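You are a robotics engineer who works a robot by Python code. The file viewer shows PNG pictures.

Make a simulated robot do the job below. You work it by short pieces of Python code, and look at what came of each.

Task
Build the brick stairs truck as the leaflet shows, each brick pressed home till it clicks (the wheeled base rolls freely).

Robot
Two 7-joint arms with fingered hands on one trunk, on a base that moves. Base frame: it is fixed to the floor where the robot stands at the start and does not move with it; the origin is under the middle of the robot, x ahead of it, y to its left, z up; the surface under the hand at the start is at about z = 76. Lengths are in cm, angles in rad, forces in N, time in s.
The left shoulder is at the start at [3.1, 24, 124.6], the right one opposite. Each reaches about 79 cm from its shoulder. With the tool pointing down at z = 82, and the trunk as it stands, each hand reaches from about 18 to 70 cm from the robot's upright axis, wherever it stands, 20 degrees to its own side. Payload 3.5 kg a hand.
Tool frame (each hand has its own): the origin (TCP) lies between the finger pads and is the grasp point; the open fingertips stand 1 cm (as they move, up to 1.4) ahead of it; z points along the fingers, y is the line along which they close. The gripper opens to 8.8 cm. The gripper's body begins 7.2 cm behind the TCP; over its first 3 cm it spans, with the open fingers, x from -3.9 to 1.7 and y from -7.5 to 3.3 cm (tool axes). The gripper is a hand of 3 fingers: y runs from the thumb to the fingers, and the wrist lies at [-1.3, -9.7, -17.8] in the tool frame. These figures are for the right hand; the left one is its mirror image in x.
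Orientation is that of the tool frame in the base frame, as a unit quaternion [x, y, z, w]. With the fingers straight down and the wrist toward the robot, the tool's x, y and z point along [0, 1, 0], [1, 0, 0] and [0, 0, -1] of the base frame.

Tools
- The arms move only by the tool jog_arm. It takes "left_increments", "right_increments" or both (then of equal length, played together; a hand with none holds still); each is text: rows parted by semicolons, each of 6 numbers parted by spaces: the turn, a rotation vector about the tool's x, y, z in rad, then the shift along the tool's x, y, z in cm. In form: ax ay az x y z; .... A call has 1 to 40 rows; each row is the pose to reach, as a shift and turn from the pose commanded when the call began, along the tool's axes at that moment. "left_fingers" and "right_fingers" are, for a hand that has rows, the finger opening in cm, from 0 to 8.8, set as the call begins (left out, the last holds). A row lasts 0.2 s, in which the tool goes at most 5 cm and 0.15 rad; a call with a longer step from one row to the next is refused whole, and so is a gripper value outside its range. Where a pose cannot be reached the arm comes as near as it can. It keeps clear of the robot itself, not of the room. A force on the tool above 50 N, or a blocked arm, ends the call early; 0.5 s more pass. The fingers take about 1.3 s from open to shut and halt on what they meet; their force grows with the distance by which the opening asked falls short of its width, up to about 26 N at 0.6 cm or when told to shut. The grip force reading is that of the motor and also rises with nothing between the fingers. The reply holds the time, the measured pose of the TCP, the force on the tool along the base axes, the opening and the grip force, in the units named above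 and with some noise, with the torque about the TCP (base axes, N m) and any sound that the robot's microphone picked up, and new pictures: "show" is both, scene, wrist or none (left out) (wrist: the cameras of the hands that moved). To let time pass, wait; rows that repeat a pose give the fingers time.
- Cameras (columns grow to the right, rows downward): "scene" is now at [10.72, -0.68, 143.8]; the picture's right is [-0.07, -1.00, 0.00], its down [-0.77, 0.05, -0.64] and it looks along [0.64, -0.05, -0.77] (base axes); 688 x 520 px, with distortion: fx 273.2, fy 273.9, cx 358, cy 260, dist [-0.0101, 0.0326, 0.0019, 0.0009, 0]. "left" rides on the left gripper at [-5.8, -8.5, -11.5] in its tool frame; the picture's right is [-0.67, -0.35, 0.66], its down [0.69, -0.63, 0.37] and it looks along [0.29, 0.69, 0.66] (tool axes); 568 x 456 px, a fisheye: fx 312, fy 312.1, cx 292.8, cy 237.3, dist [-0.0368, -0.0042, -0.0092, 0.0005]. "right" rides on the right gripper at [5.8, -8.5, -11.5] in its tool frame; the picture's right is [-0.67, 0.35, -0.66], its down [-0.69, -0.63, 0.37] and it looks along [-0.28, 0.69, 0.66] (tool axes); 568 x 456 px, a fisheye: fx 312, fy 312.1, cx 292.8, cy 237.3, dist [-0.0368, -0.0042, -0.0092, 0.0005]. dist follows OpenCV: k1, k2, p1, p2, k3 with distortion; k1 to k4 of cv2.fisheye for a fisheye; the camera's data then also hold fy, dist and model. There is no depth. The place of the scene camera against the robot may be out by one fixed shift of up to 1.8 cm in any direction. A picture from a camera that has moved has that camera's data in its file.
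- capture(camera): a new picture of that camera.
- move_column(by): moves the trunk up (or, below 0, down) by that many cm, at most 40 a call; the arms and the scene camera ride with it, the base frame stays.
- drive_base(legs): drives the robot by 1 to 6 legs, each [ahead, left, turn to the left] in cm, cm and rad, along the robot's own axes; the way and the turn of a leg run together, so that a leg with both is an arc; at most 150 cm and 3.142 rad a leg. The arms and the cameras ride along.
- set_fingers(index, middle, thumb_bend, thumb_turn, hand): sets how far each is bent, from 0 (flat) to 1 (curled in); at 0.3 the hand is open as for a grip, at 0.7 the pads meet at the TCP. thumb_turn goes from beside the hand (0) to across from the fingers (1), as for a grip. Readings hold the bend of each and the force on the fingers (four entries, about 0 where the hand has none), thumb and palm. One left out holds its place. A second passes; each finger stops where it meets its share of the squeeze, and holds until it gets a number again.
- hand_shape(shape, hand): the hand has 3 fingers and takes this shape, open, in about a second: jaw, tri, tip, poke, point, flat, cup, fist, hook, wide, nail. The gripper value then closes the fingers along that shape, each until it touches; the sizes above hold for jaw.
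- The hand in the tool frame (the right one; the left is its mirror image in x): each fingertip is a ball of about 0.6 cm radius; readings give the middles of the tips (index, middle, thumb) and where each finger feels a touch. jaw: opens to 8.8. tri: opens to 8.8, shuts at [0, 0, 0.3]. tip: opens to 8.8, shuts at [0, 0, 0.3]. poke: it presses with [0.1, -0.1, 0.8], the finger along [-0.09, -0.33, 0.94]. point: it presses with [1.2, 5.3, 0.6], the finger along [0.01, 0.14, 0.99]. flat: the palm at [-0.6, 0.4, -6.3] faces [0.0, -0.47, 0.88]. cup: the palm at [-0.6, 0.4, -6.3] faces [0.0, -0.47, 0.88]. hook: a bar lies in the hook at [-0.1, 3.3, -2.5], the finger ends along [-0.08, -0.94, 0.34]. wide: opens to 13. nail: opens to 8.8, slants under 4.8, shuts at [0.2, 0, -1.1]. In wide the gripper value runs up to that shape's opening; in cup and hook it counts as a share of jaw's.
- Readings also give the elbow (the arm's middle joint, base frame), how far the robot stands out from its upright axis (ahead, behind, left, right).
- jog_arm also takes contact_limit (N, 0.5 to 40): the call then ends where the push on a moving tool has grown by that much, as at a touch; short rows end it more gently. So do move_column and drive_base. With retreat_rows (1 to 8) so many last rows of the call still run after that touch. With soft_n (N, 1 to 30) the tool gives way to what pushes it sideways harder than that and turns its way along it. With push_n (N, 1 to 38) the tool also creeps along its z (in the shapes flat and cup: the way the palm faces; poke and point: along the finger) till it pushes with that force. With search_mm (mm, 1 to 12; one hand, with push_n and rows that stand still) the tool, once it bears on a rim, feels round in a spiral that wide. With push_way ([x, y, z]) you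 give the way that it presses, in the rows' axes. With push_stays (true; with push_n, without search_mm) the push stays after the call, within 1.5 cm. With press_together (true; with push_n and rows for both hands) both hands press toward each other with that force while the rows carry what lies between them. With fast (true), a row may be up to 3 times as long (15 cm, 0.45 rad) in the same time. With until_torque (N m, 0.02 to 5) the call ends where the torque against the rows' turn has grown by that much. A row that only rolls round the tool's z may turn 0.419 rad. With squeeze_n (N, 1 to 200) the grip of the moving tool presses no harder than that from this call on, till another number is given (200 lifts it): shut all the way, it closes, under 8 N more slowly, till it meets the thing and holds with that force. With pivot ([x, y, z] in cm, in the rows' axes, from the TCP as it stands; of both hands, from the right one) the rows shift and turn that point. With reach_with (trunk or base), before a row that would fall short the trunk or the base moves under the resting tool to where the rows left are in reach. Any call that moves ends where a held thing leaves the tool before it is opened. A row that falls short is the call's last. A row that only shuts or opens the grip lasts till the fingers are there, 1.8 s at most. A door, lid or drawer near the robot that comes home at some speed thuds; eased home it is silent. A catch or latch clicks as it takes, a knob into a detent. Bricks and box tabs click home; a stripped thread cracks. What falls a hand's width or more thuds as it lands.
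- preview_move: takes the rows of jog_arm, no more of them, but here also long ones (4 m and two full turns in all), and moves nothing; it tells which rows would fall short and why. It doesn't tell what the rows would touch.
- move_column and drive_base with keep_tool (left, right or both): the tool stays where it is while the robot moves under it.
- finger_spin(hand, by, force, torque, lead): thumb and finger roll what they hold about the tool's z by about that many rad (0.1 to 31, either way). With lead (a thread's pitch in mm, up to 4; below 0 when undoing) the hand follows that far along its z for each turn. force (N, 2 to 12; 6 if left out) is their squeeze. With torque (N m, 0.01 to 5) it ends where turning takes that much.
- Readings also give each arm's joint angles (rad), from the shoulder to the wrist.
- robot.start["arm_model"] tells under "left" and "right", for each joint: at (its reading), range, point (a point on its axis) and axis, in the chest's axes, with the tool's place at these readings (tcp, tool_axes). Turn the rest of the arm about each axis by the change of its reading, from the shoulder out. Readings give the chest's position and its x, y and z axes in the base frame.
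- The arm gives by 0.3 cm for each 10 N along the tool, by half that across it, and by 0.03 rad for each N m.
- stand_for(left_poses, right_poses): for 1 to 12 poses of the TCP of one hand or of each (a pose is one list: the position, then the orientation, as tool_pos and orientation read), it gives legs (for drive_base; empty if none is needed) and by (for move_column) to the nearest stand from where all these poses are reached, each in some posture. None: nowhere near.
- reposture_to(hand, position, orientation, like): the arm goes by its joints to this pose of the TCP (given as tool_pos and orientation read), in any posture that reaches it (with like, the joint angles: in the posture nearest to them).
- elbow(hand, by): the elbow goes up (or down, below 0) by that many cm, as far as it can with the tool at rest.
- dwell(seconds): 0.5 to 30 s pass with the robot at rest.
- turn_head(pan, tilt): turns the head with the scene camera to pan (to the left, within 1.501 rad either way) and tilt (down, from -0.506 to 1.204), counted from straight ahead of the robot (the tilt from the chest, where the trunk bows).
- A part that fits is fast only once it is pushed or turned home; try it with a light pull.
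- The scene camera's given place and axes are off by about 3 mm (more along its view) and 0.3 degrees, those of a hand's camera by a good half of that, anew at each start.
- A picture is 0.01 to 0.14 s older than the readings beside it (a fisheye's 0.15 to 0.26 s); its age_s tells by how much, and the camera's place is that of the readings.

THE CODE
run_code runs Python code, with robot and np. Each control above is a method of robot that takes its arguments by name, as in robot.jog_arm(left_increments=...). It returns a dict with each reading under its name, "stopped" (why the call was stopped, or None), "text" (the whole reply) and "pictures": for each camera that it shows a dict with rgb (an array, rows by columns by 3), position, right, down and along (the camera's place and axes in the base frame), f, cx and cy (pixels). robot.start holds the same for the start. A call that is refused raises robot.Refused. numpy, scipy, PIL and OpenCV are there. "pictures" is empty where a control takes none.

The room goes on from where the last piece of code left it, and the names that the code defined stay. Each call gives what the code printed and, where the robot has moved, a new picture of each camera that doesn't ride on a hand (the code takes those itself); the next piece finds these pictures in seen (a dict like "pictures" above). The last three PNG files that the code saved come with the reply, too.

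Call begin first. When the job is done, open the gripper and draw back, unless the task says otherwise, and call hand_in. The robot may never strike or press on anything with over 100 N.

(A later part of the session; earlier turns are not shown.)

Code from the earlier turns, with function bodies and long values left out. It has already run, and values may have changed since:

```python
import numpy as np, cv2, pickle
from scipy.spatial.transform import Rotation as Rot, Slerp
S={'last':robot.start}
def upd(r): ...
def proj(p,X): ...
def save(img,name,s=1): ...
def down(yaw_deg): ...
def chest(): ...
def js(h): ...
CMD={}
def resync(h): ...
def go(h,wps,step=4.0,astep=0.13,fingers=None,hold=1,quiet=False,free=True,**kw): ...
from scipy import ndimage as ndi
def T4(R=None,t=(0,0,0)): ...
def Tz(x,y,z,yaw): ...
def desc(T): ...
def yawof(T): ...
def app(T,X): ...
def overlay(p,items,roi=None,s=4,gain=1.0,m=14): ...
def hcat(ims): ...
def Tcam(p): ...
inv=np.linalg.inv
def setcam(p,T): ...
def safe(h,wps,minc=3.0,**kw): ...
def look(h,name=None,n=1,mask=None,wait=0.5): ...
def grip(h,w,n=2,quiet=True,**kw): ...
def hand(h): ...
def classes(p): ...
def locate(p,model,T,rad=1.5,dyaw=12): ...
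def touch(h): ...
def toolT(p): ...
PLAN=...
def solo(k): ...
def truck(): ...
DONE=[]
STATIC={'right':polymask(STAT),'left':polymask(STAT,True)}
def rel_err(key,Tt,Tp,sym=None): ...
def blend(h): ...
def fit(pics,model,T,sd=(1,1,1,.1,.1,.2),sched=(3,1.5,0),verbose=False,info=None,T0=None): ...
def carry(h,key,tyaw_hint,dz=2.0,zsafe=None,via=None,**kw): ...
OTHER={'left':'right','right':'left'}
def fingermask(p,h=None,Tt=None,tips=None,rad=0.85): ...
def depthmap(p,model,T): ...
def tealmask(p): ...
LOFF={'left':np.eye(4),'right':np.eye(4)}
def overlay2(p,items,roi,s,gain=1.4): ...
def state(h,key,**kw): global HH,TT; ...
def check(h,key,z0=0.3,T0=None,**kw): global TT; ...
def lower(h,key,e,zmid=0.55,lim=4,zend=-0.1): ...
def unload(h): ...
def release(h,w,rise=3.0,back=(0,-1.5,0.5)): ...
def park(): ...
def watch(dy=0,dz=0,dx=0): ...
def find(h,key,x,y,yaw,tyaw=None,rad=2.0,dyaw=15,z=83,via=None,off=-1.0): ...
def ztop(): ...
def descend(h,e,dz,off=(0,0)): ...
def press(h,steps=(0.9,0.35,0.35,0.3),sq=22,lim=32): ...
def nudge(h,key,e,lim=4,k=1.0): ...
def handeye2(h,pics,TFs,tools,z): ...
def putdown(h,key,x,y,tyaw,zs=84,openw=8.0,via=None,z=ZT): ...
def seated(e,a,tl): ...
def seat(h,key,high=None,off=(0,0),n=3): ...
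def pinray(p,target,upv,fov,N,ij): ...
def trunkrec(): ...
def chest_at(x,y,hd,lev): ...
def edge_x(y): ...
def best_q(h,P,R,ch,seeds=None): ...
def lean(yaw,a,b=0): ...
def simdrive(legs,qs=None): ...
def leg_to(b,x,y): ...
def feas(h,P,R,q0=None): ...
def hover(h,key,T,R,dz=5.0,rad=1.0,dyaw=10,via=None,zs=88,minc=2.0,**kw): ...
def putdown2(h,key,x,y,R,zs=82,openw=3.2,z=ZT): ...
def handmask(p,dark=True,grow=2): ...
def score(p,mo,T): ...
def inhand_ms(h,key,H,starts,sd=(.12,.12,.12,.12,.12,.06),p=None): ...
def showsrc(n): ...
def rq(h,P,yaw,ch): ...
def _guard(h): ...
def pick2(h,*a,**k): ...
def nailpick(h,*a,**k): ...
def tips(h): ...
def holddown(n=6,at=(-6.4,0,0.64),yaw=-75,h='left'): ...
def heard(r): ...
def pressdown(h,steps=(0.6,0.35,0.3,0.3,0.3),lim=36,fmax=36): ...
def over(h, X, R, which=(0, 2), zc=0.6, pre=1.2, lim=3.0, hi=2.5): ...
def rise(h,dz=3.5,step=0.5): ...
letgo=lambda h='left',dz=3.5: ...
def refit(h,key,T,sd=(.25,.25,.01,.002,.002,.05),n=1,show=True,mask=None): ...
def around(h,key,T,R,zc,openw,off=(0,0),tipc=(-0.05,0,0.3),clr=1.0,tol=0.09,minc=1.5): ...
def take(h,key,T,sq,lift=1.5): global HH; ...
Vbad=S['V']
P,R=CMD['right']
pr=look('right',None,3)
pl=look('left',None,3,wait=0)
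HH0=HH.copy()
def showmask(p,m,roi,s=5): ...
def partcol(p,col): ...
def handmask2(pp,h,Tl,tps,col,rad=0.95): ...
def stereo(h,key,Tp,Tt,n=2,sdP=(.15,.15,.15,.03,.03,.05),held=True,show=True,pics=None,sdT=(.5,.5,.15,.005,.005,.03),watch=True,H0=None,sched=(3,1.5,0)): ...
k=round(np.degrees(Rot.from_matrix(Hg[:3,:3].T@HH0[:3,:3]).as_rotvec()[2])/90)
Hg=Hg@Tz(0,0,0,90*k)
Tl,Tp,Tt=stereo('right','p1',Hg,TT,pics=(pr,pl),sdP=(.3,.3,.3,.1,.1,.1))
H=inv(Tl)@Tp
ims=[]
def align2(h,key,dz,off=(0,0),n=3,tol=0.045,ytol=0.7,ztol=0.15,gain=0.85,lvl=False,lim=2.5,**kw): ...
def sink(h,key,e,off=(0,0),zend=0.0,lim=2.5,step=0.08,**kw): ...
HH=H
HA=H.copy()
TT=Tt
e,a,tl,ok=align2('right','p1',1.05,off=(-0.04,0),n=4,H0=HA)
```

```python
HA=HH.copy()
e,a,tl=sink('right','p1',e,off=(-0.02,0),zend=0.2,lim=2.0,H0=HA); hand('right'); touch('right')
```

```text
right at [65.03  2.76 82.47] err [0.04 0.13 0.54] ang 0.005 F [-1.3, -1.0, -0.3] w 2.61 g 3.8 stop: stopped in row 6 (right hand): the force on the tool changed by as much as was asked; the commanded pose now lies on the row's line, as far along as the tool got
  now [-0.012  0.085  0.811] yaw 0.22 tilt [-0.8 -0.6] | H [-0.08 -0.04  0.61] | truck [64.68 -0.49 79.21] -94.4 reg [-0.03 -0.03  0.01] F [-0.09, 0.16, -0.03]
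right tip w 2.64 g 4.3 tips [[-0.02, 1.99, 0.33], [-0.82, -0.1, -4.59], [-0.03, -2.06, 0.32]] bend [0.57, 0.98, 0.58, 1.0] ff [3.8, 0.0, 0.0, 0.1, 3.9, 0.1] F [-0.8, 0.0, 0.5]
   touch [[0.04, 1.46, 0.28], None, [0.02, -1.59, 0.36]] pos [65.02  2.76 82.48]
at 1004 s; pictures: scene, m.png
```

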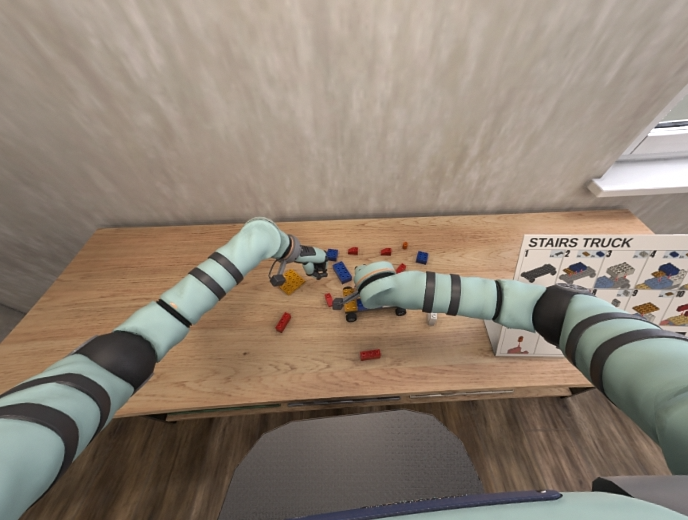

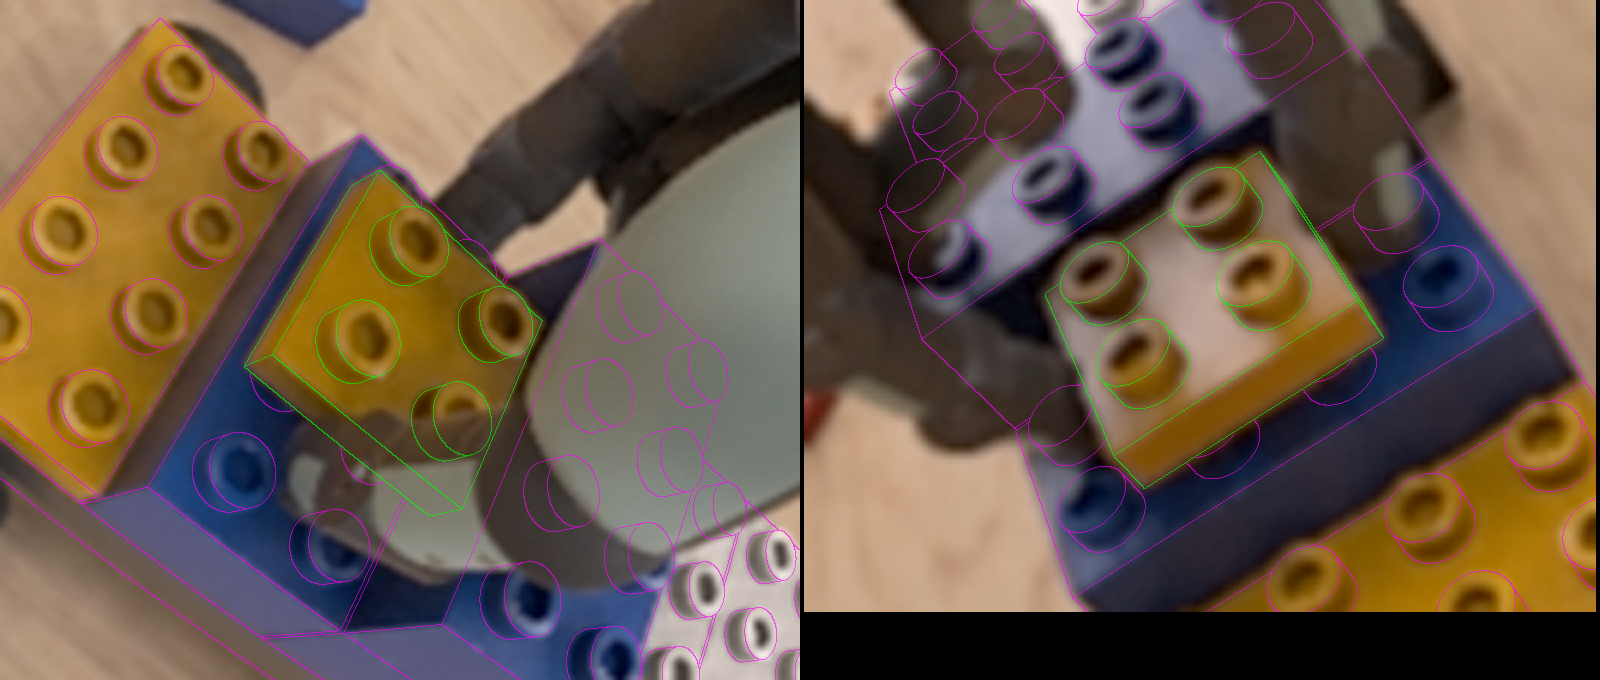

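```python
e,a,tl=sink('right','p1',e,off=(-0.01,0),zend=0.25,lim=3.0,H0=HA); hand('right'); touch('right')
```

```text
right at [65.02  2.69 82.47] err [ 0.05 -0.07  0.56] ang 0.000 F [0.3, -0.6, 0.1] w 2.65 g 4.0 stop: stopped in row 4 (right hand): the force on the tool changed by as much as was asked; the commanded pose now lies on the row's line, as far along as the tool got
  now [-0.     0.136  0.741] yaw -0.16 tilt [-0.5 -0.1] | H [-0.07 -0.01  0.61] | truck [64.6  -0.5  79.22] -94.3 reg [0.05 0.   0.  ] F [-0.15, 0.06, 0.55]
right tip w 2.65 g 3.7 tips [[0.0, 1.96, 0.42], [-0.82, -0.1, -4.59], [0.02, -1.97, 0.32]] bend [0.57, 0.98, 0.58, 1.0] ff [4.5, 0.0, 0.1, 0.0, 4.3, 0.0] F [-0.3, -0.1, 0.6]
   touch [[0.02, 1.6, 0.41], None, [-0.07, -1.63, 0.33]] pos [65.02  2.7  82.47]
at 1006 s; pictures: scene, m.png
```

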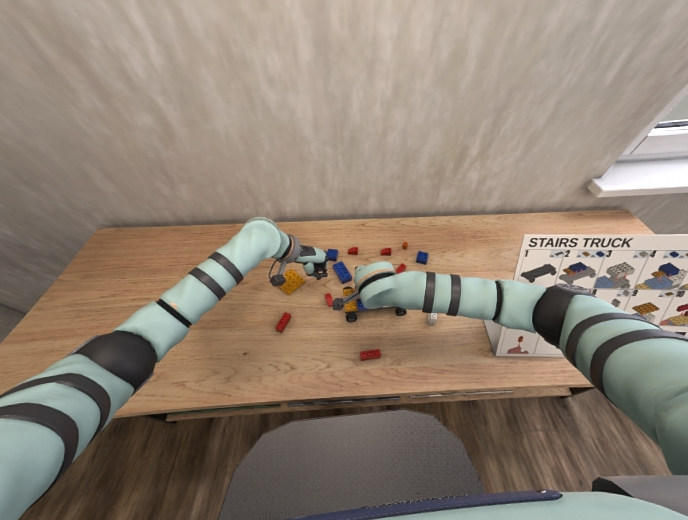

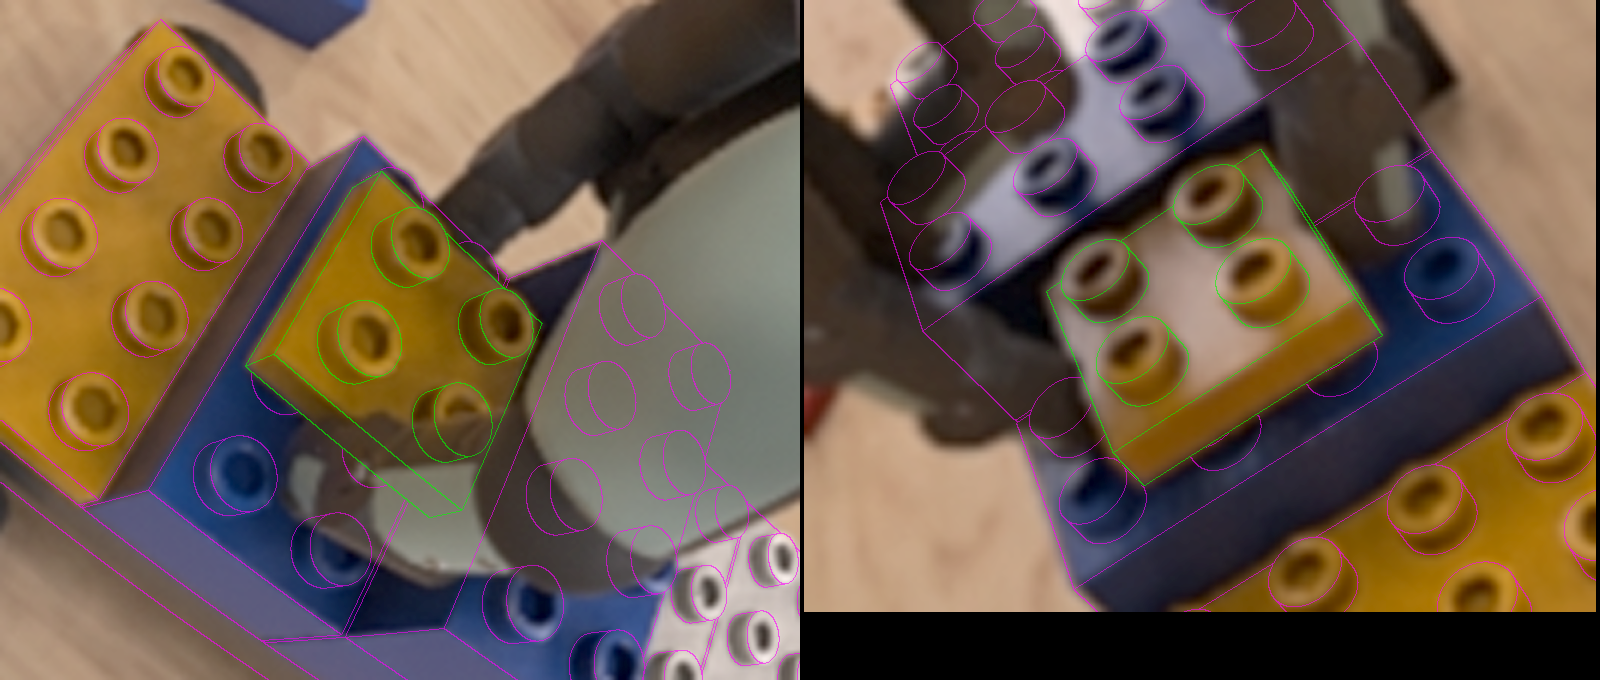

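```python
e,a,tl,ok=align2('right','p1',0.80,off=(-0.02,0),n=5,tol=0.04,gain=0.6,lim=3.5,H0=HA)
if np.abs(e[:2]-[-0.02,0]).max()<0.06:
    grip('right',3.7,n=3)
    Tp=check('right','p1',z0=0.38)
```

```text
now [0.006 0.148 0.733] yaw -0.18 tilt [-0.5 -0.2] | H [-0.07 -0.    0.62] | truck [64.6  -0.5  79.21] -94.3 reg [-0.  0.  0.] F [0.14, -0.16, 0.27]
  now [0.005 0.121 0.745] yaw 0.21 tilt [-0.5 -0.2] | H [-0.07 -0.03  0.6 ] | truck [64.58 -0.5  79.22] -94.2 reg [ 0.02 -0.   -0.01] F [0.27, 0.0, -0.36]
  now [ 0.013 -0.031  0.813] yaw 0.20 tilt [-0.5 -0.4] | H [-0.08 -0.02  0.61] | truck [64.63 -0.47 79.26] -94.3 reg [-0.04  0.03 -0.03] F [0.09, -0.07, -0.25]
  check p1 [0.009 0.015 0.356] yaw 0.05 tilt [ 0.7 -1.5] | truck xyz [64.627 -0.467 79.265] yaw -94.26 up(-0.1,0.3)deg reg [0.01 0.   0.  ]
at 1012 s; pictures: scene, m.png
```

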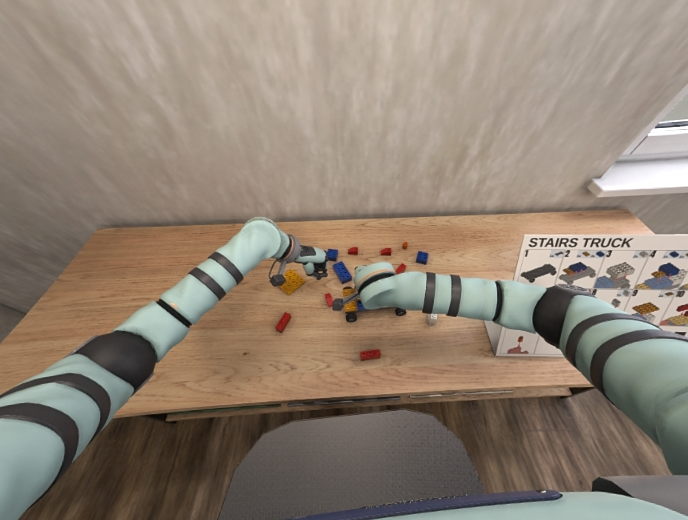

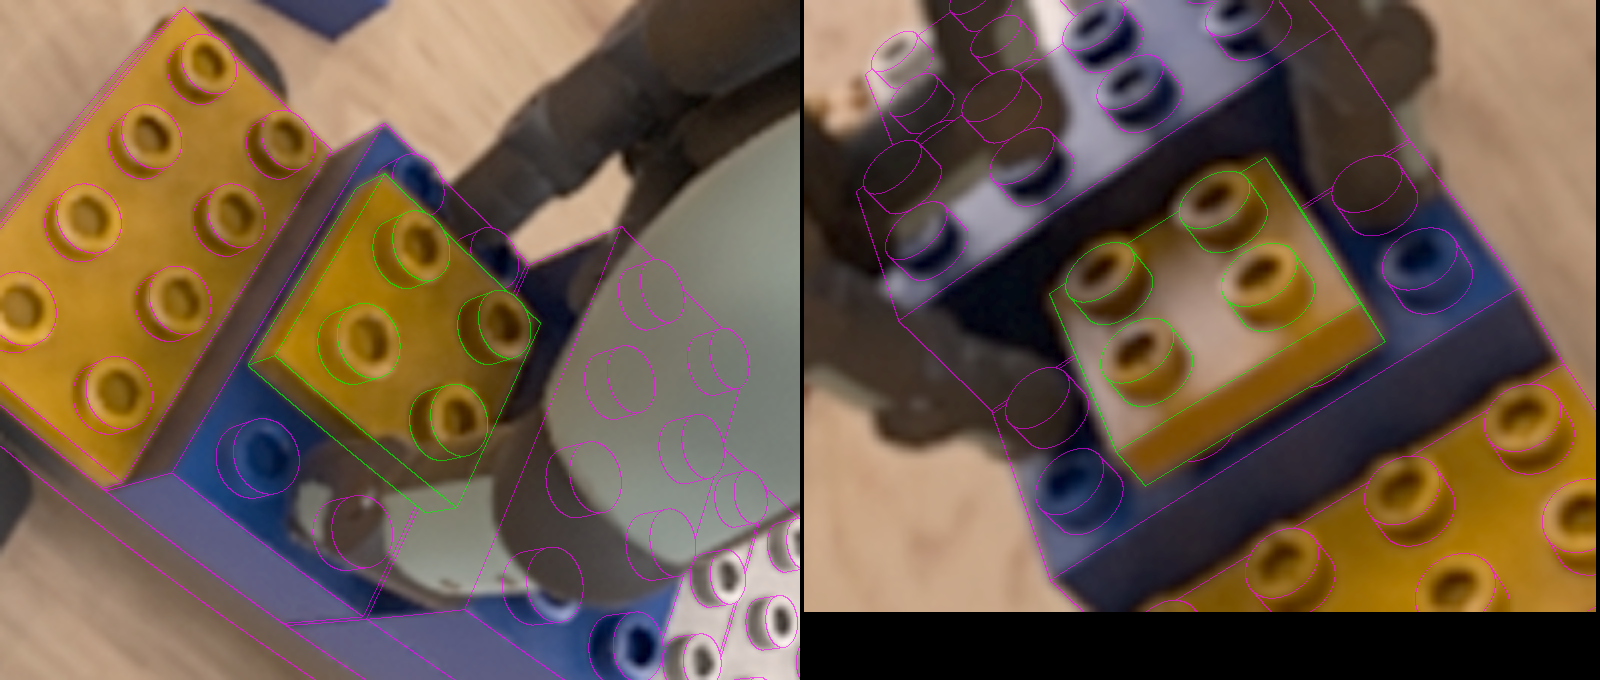

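```python
rise('right',3.5)
upd(robot.hand_shape(shape='poke',hand='right')); print(tips('right'))
over('right',(-3.2,0,2.9),down(yawof(TT)+90),which=(0,))
res=pressdown('right',steps=(0.45,0.3,0.25,0.2),fmax=19); print(res)
rise('right',3.5)
Tp=check('right','p1',z0=0.05 if res else 0.25)
```

```text
[[ 0.23  0.37  0.3 ]
 [-0.81 -0.32 -3.73]
 [ 0.93  0.22 -3.14]]
right at [64.3   2.44 83.03] err [-0.23 -0.1   0.46] ang 0.008 F [-1.0, 0.6, 0.2] w 0.0 g 0.0 stop: stopped in row 11 (right hand): the force on the tool changed by as much as was asked; the commanded pose now lies on the row's line, as far along as the tool got
  tips at [[-3.06, -0.49, 3.48]]
  press 0.45 z 82.78 F [1.8, 0.3, 6.7] tips [[0.21, -0.07, 0.24], [0.48, -0.17, -3.51]] None None
  press 0.3 z 82.67 F [-0.1, 0.0, 10.3] tips [[0.25, -0.18, 0.24], [0.46, -0.25, -3.52]] None None
  press 0.25 z 82.62 F [-0.1, 0.3, 14.2] tips [[0.15, -0.18, 0.2], [0.46, -0.25, -3.52]] click None
click
  check p1 [ 0.001  0.021 -0.002] yaw 0.09 tilt [ 0.1 -0.6] | truck xyz [64.685 -0.716 79.268] yaw -94.67 up(-0.1,0.3)deg reg [-0.01 -0.01  0.02]
at 1025 s; pictures: scene, m.png
```

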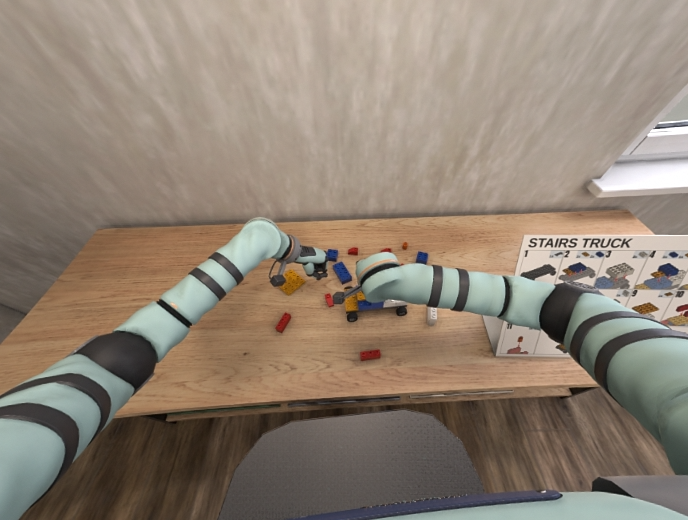

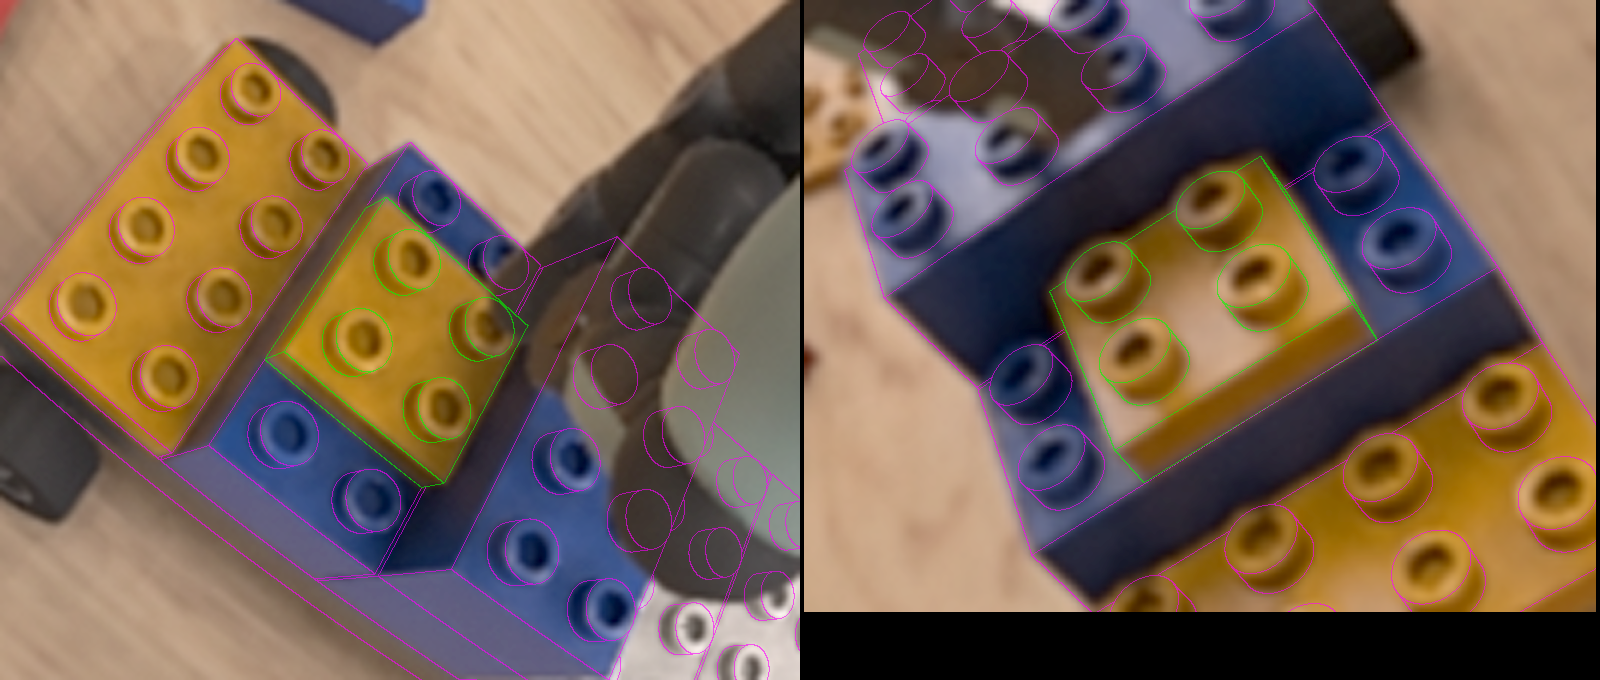

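```python
DONE.append('p1'); park()
upd(robot.hand_shape(shape='tip',hand='right'))
js('right')
for nm,P,y in [('sl_d',(73.5,-11),34),('sl_a',(67.5,11),100),('sl_b',(81,-8.5),-15),('sl_c',(83.5,1.5),-23)]:
    print(nm,feas('right',[P[0],P[1],77.8],down(y)))
    print('    ',[(r[0].round(0).tolist(),round(r[1],2),r[2].round(2).tolist()) for r in best_q('right',[P[0],P[1],77.8],down(y),chest())])
showsrc('jmove'); showsrc('path_check')
```

```text
right q [0.815, 0.538, -1.141, 1.789, 0.778, -1.653, 1.813] elbow [41.58, -23.3, 105.41]
sl_d clear [ 1.  14.1 17.8] e 0.0 marg 0.97(j3) elb 1.07 | every row is in reach right fingertips at the last pose, as now bent (
     [([3.0, 14.0, 18.0], np.float64(0.77), [0.6, 0.36, -0.36, 1.05, 1.13, -1.05, -0.27]), ([1.0, 14.0, 18.0], np.float64(1.03), [0.81, 0.63, -1.0, 1.07, 1.42, -0.68, -0.12]), ([1.0, 14.0, 18.0], np.float64(0.96), [1.08, 0.7, -1.6, 1.07, 1.73, -0.34, -0.12])]
sl_a clear [14.6 14.1 22.6] e 0.0 marg 0.52(j2) elb 0.57 | every row is in reach right fingertips at the last pose, as now bent (
     [([16.0, 14.0, 23.0], np.float64(0.38), [0.93, -0.02, -0.52, 0.56, 1.57, -1.45, -1.14]), ([15.0, 14.0, 23.0], np.float64(0.48), [1.02, 0.08, -0.98, 0.56, 1.97, -1.28, -1.17]), ([15.0, 14.0, 23.0], np.float64(0.52), [1.1, 0.12, -1.27, 0.57, 2.25, -1.17, -1.23])]
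sl_b clear [ 8.1 14.1  9.6] e 0.0 marg 0.61(j4) elb 0.65 | every row is in reach right fingertips at the last pose, as now bent (
     [([11.0, 14.0, 10.0], np.float64(0.51), [0.86, 0.1, -0.34, 0.63, 0.25, -0.93, 0.93]), ([8.0, 14.0, 10.0], np.float64(0.61), [0.99, 0.27, -1.0, 0.64, 0.68, -0.87, 1.22]), ([8.0, 14.0, 10.0], np.float64(0.61), [1.16, 0.32, -1.58, 0.65, 1.02, -0.73, 1.44])]
sl_c clear [17.1 14.7 10.7] e 2.3 marg 0.36(j4) elb 0.40 | right hand would fall short: row 1 (row 1: the arm is stretched; short
     []
# no jmove
# no path_check
at 1030 s; pictures: scene
```

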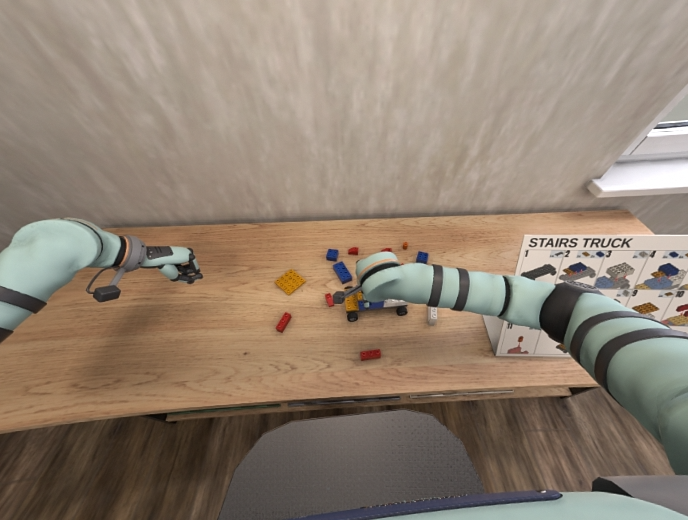

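```python
r=upd(robot.elbow(hand='right',by=-7)); resync('right'); js('right')
grip('right',3.2,n=2)
P0=CMD['right'][0]
safe('right',[([P0[0],P0[1],87],None),([80.5,-8.5,86],down(-15)),([80.5,-8.8,82.5],down(-15))],hold=3)
js('right'); S['p']=p=look('right')
T=locate(p,solo('s1'),Tz(81,-8.5,76,-105),rad=1.2,dyaw=10); print(desc(T))
save(overlay(p,[(solo('s1'),T)],s=4,m=50),'f')
```

```text
right q [0.545, 0.342, -0.801, 1.773, 0.614, -1.735, 1.487] elbow [35.74, -19.45, 99.11]
right at [80.67 -8.88 82.77] err [ 0.17 -0.08  0.27] ang 0.007 F [0.4, 0.3, -0.3] w 3.29 g 0.0 stop: None
  clearance now [ 7.3 19.2 10. ]
right q [0.878, 0.328, -0.71, 0.956, 0.604, -1.166, 1.192] elbow [44.14, -17.9, 105.69]
xyz [80.846 -8.521 75.998] yaw -105.68 up(-0.0,0.0)deg
at 1037 s; pictures: scene, f.png
```

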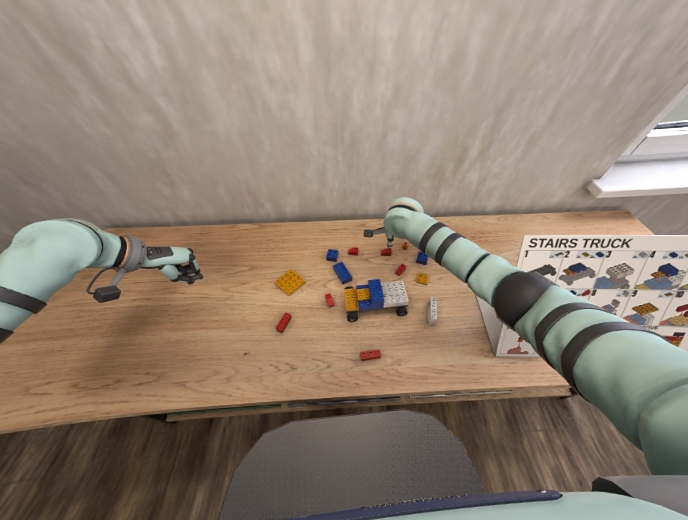

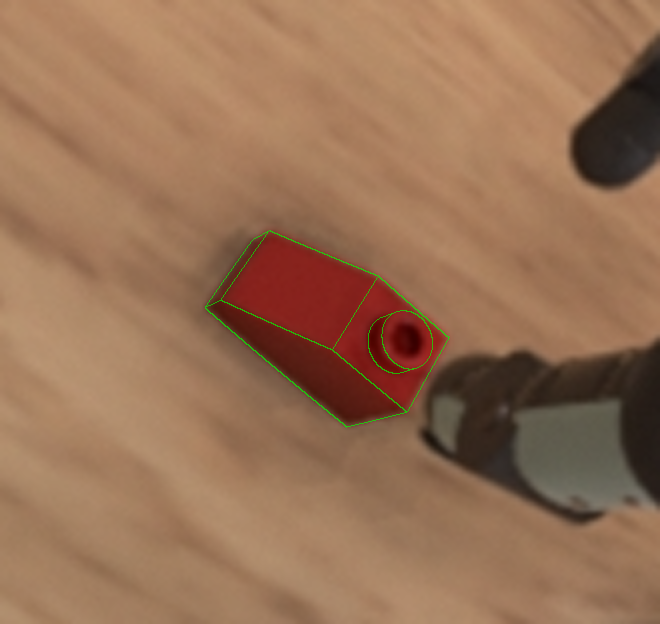

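```python
T=around('right','s1',T,down(yawof(T)+90),1.48,3.0,off=(0.35,0))
take('right','s1',T,5,lift=2.0)
```

```text
clearance now [ 7.9 16.8  9.8]
  off by [ 0.06 -0.06  0.06] tips [[0.03, 2.02, 0.27], [0.04, -2.24, 0.14]]
right tip w 1.08 g 5.0 tips [[0.05, 0.99, 0.37], [-0.66, -0.25, -4.71], [0.01, -1.55, 0.24]] bend [0.66, 0.99, 0.63, 1.0] ff [4.0, 0.0, 0.0, 0.1, 4.1, 0.0] F [0.3, 1.1, 0.0]
   touch [[0.1, 0.57, 0.43], None, [0.01, -0.93, 0.13]] pos [80.72 -8.77 77.65]
right tip w 1.08 g 5.1 tips [[0.05, 0.99, 0.37], [-0.71, -0.38, -4.8], [-0.01, -1.33, 0.15]] bend [0.65, 0.99, 0.63, 1.0] ff [4.6, 0.1, 0.0, 0.1, 4.6, 0.0] F [0.6, -0.9, -0.6]
  in hand [ 0.365 -0.054  1.865] expected [0.302 0.11  1.653] rot [ 1.9  5.  -5.2]
at 1045 s; pictures: scene, f.png, h.png
```

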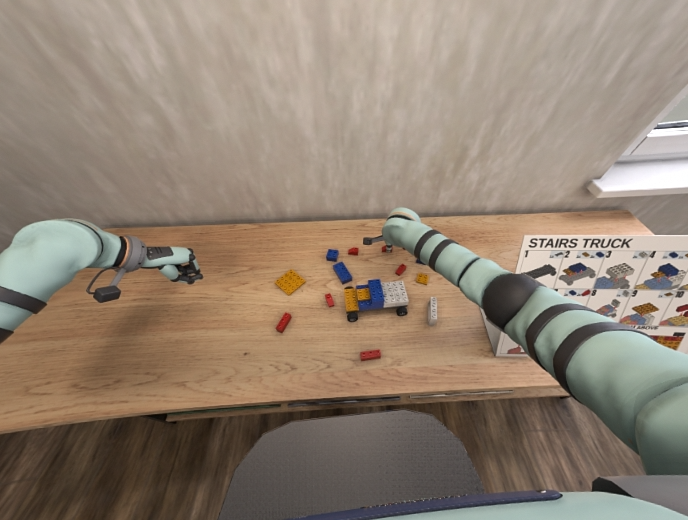

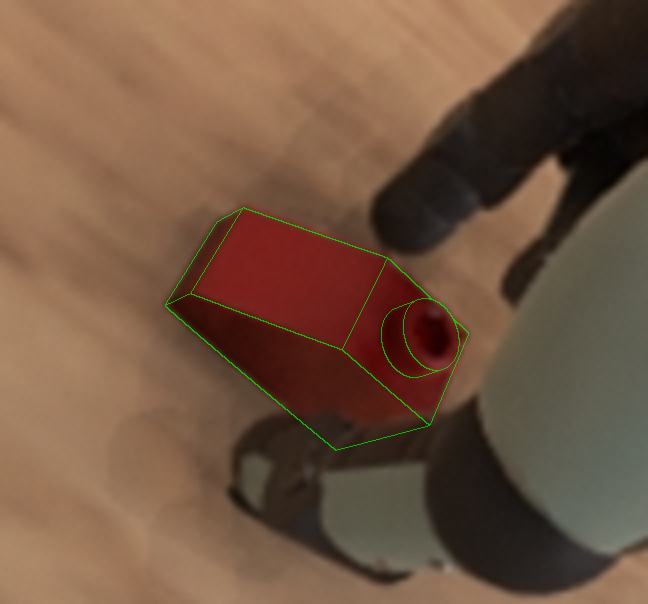

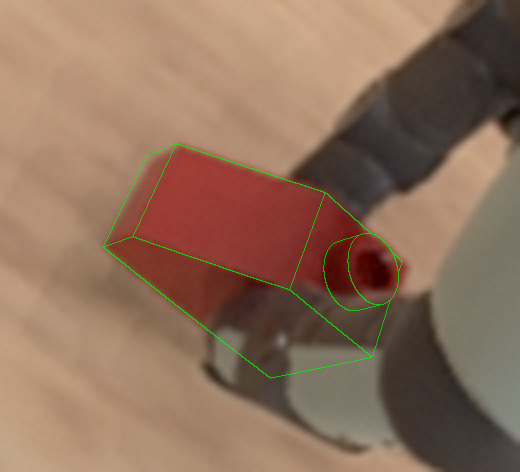

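```python
open('lib13.py','a').write('''
def inhand(h,key,H,sd=(.2,.2,.1,.08,.08,.08),n=2):
    p=look(h,None,n); Tl=toolT(p); S['pin']=p
    m=handmask2(p,h,Tl,p['tips'],PLAN[key]['col'])&STATIC[h]
    T=fit(dict(p,mask=m),solo(key),Tl@H,sd=sd,sched=(3,1.5,0)); H2=inv(Tl)@T
    print('  in hand',H2[:3,3].round(2),'expected',H[:3,3].round(2),'rot',np.degrees(Rot.from_matrix(H2[:3,:3]@H[:3,:3].T).as_rotvec()).round(1))
    save(overlay(p,[(solo(key),T)],s=4,m=25),'h')
    return H2
''')
exec(open('lib13.py').read())
H=inv(T4(down(0),[0,0,0]))@Tz(0,0,0,-90); H[:3,3]=[0.3,-0.15,1.68]
HH=inhand('right','s1',H)
carry('right','s1',-5,dz=3.0)
watch(dy=-3)
HA=H.copy()
e=state('right','s1',sdP=(.3,.3,.3,.1,.1,.1)); print(np.degrees(Rot.from_matrix(HH[:3,:3]@H[:3,:3].T).as_rotvec()).round(1),S['info']['sd'].round(3))
```

```text
in hand [ 0.34 -0.17  1.69] expected [ 0.3  -0.15  1.68] rot [ 0.8  1.1 -1.9]
right at [62.58  2.52 85.77] err [-0.07  0.15 -0.1 ] ang 0.007 F [-0.1, -0.1, -0.7] w 1.08 g 4.9 stop: None
right tip w 1.08 g 4.9 tips [[0.05, 0.99, 0.37], [-0.71, -0.38, -4.8], [0.16, -1.37, 0.16]] bend [0.65, 0.99, 0.62, 1.0] ff [4.2, 0.0, 0.1, 0.0, 4.3, 0.0] F [-0.1, -0.1, -0.7]
  now [-0.211 -0.166  3.069] yaw -0.53 tilt [1.8 2. ] | H [ 0.42 -0.26  1.64] | truck [64.66 -0.76 79.27] -94.8 reg [ 0.08  0.03 -0.04] F [0.14, 0.0, 0.3]
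[ 3.   2.6 -1.4] [0.01  0.012 0.011 0.009 0.011 0.01 ]
at 1052 s; pictures: scene, h.png, m.png
```

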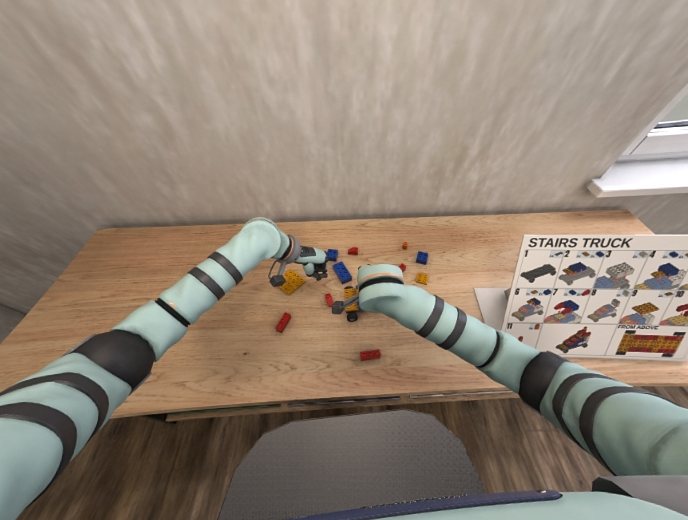

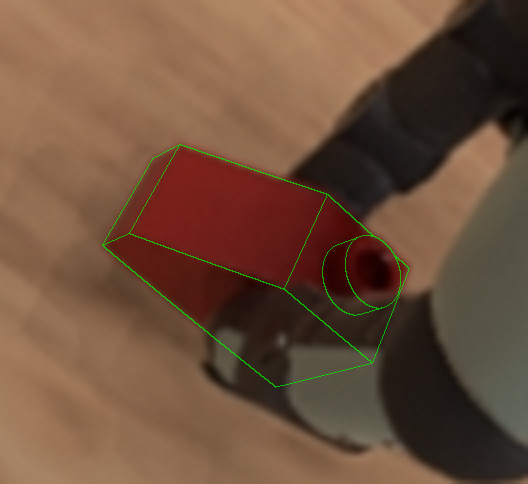

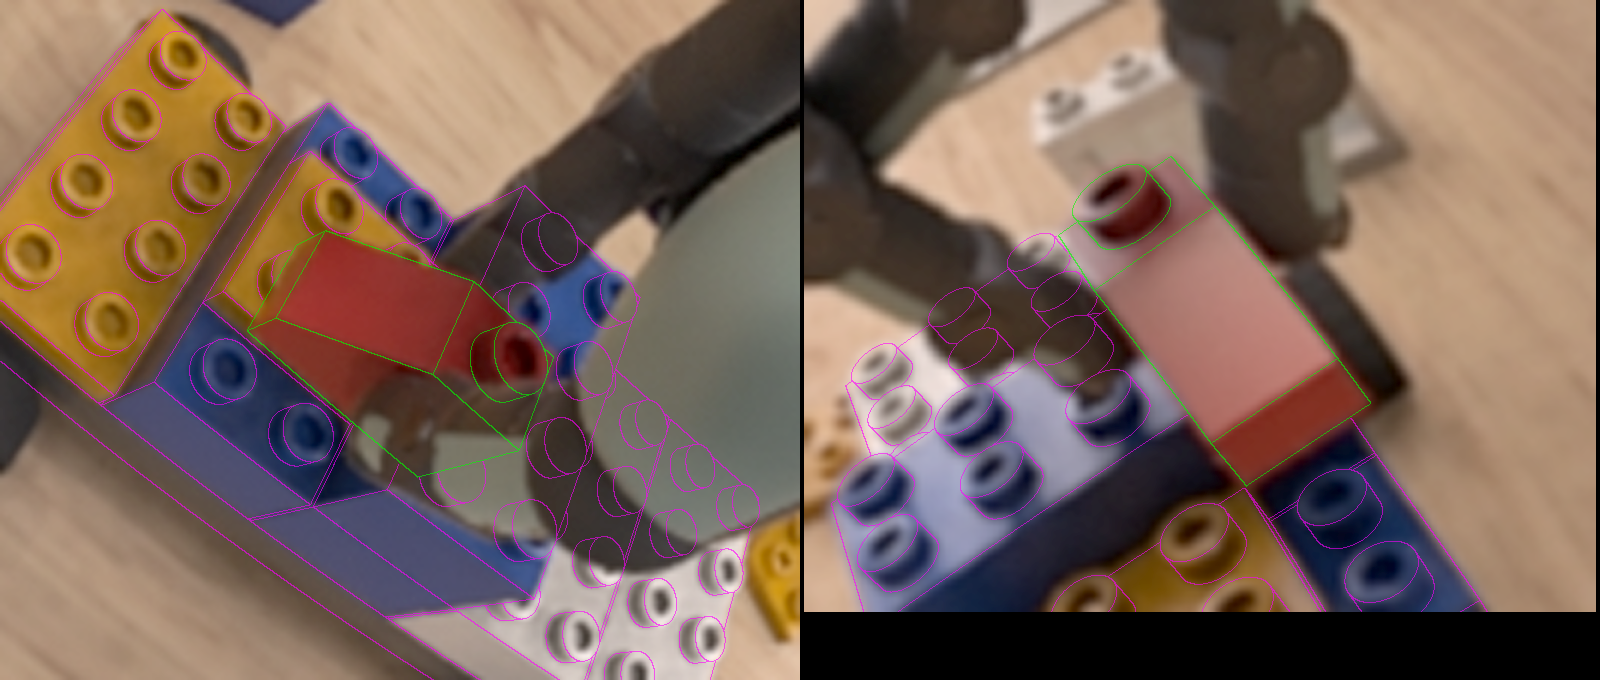

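```python
HA=HH.copy()
e,a,tl,ok=align2('right','s1',2.6,off=(-0.3,-0.2),n=1,tol=0.02,lvl=True,lim=3,H0=HA)
e,a,tl,ok=align2('right','s1',0.9,off=(-0.2,-0.12),n=1,tol=0.08,lim=3,H0=HA)
if ok: e,a,tl,ok=align2('right','s1',0.75,off=(-0.04,-0.03),n=4,tol=0.05,gain=0.7,lim=3,H0=HA)
if ok: e,a,tl=sink('right','s1',e,off=(-0.02,-0.02),zend=0.05,lim=3,H0=HA)
hand('right')
```

```text
now [-0.201 -0.16   3.066] yaw -0.49 tilt [1.9 2. ] | H [ 0.43 -0.26  1.64] | truck [64.65 -0.74 79.27] -94.8 reg [ 0.01 -0.01 -0.  ] F [0.01, 0.16, 0.12]
  now [-0.232 -0.118  2.583] yaw -0.03 tilt [-0.4  0.2] | H [ 0.41 -0.25  1.65] | truck [64.61 -0.76 79.24] -94.8 reg [0.04 0.03 0.03] F [0.12, -0.15, -0.22]
  now [-0.251 -0.093  2.565] yaw -0.96 tilt [-0.4 -0.7] | H [ 0.43 -0.23  1.66] | truck [64.61 -0.76 79.25] -94.8 reg [-0. -0. -0.] F [0.09, 0.01, -0.16]
  now [-0.106 -0.077  0.925] yaw -0.70 tilt [-1.4 -0.5] | H [ 0.41 -0.25  1.64] | truck [64.6  -0.72 79.25] -94.8 reg [ 0.   -0.04  0.  ] F [-0.24, -0.12, 0.14]
  now [-0.111 -0.084  0.924] yaw -0.92 tilt [-1.3 -0.3] | H [ 0.41 -0.25  1.64] | truck [64.6  -0.72 79.25] -94.8 reg [ 0.   -0.01 -0.01] F [-0.14, 0.03, 0.1]
  now [-0.114  0.006  0.78 ] yaw -0.17 tilt [-1.4 -0.6] | H [ 0.4  -0.24  1.64] | truck [64.59 -0.73 79.28] -94.7 reg [ 0.02  0.01 -0.02] F [-0.01, -0.33, 0.37]
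  now [-0.102 -0.005  0.741] yaw 0.34 tilt [-1.1 -1.1] | H [ 0.41 -0.24  1.65] | truck [64.61 -0.79 79.25] -94.8 reg [-0.04  0.06  0.03] F [0.22, 0.25, -0.03]
  now [-0.097 -0.004  0.737] yaw 0.31 tilt [-1.1 -1.1] | H [ 0.41 -0.24  1.65] | truck [64.6  -0.81 79.25] -94.9 reg [ 0.01  0.02 -0.  ] F [0.43, -0.08, -0.34]
  now [-0.034 -0.032  0.791] yaw -0.36 tilt [-1.1 -0.7] | H [ 0.42 -0.25  1.64] | truck [64.57 -0.77 79.28] -94.8 reg [ 0.03 -0.03 -0.03] F [0.11, 0.29, 0.37]
right at [62.52  2.4  83.06] err [-0.02  0.12  0.21] ang 0.001 F [1.0, -0.2, 2.8] w 1.01 g 5.1 stop: stopped in row 10 (right hand): the force on the tool changed by as much as was asked; the commanded pose now lies on the row's line, as far along as the tool got
  now [-0.045 -0.072  0.402] yaw 0.06 tilt [ 1.6 -3.6] | H [ 0.47 -0.18  1.56] | truck [64.62 -0.63 79.18] -94.7 reg [-0.05 -0.01  0.11] F [0.09, -0.66, 2.02]
right tip w 1.01 g 4.8 tips [[0.05, 0.99, 0.37], [-0.71, -0.38, -4.8], [0.08, -1.43, 0.33]] bend [0.65, 0.99, 0.63, 1.0] ff [4.7, 0.1, 0.0, 0.0, 4.3, 0.0] F [-0.3, -0.7, 2.5]
at 1066 s; pictures: scene, m.png
```

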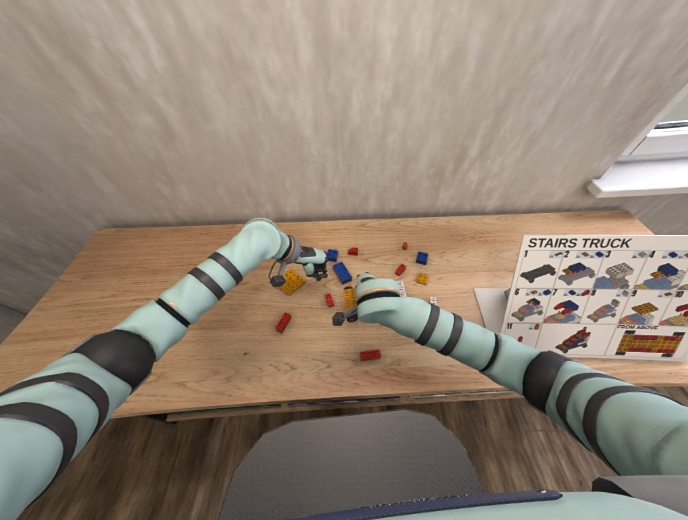

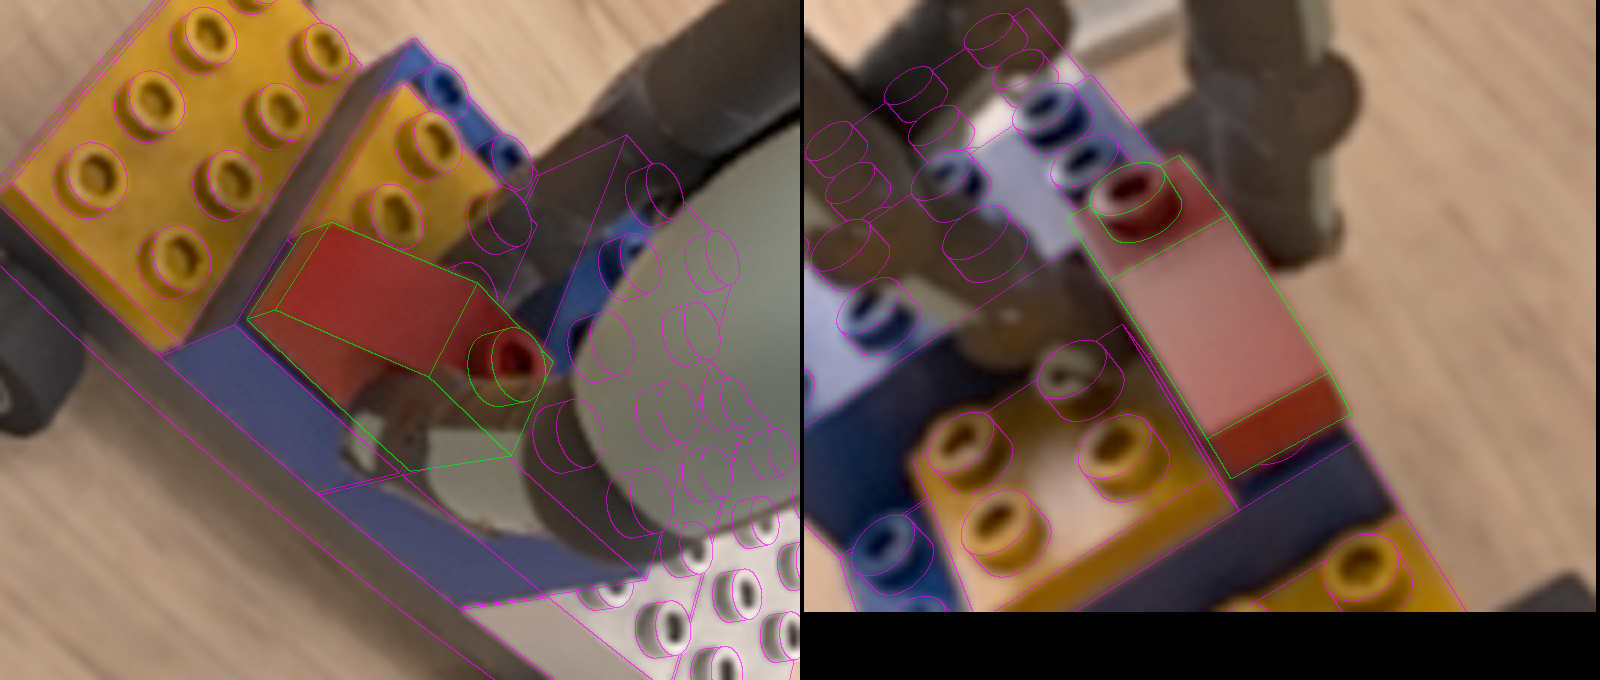

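```python
open('lib13.py','a').write('''
def shift(h,key,d,lim=5,**kw):
    P,R=CMD[h]; go(h,(P+TT[:3,:3]@np.array(d,float),R),step=0.08,hold=2,quiet=True,contact_limit=lim)
    return state(h,key,**kw)[:3]
''')
exec(open('lib13.py').read())
e,a,tl=shift('right','s1',(0.06,0.12,-0.02),sdP=(.15,.15,.15,.06,.06,.05)); touch('right'); hand('right')
```

```text
now [-0.004  0.022  0.346] yaw 0.61 tilt [ 1.3 -1.1] | H [ 0.46 -0.27  1.61] | truck [64.6  -0.72 79.26] -94.7 reg [ 0.02 -0.03 -0.09] F [-1.34, 0.54, 1.27]
   touch [[0.1, 0.59, 0.4], None, [0.16, -0.96, 0.34]] pos [62.63  2.18 83.15]
right tip w 1.0 g 5.1 tips [[0.06, 0.93, 0.38], [-0.71, -0.38, -4.8], [0.17, -1.47, 0.29]] bend [0.66, 0.99, 0.63, 1.0] ff [4.4, 0.0, 0.0, 0.0, 4.8, 0.0] F [0.2, 0.7, 0.5]
at 1068 s; pictures: scene, m.png
```

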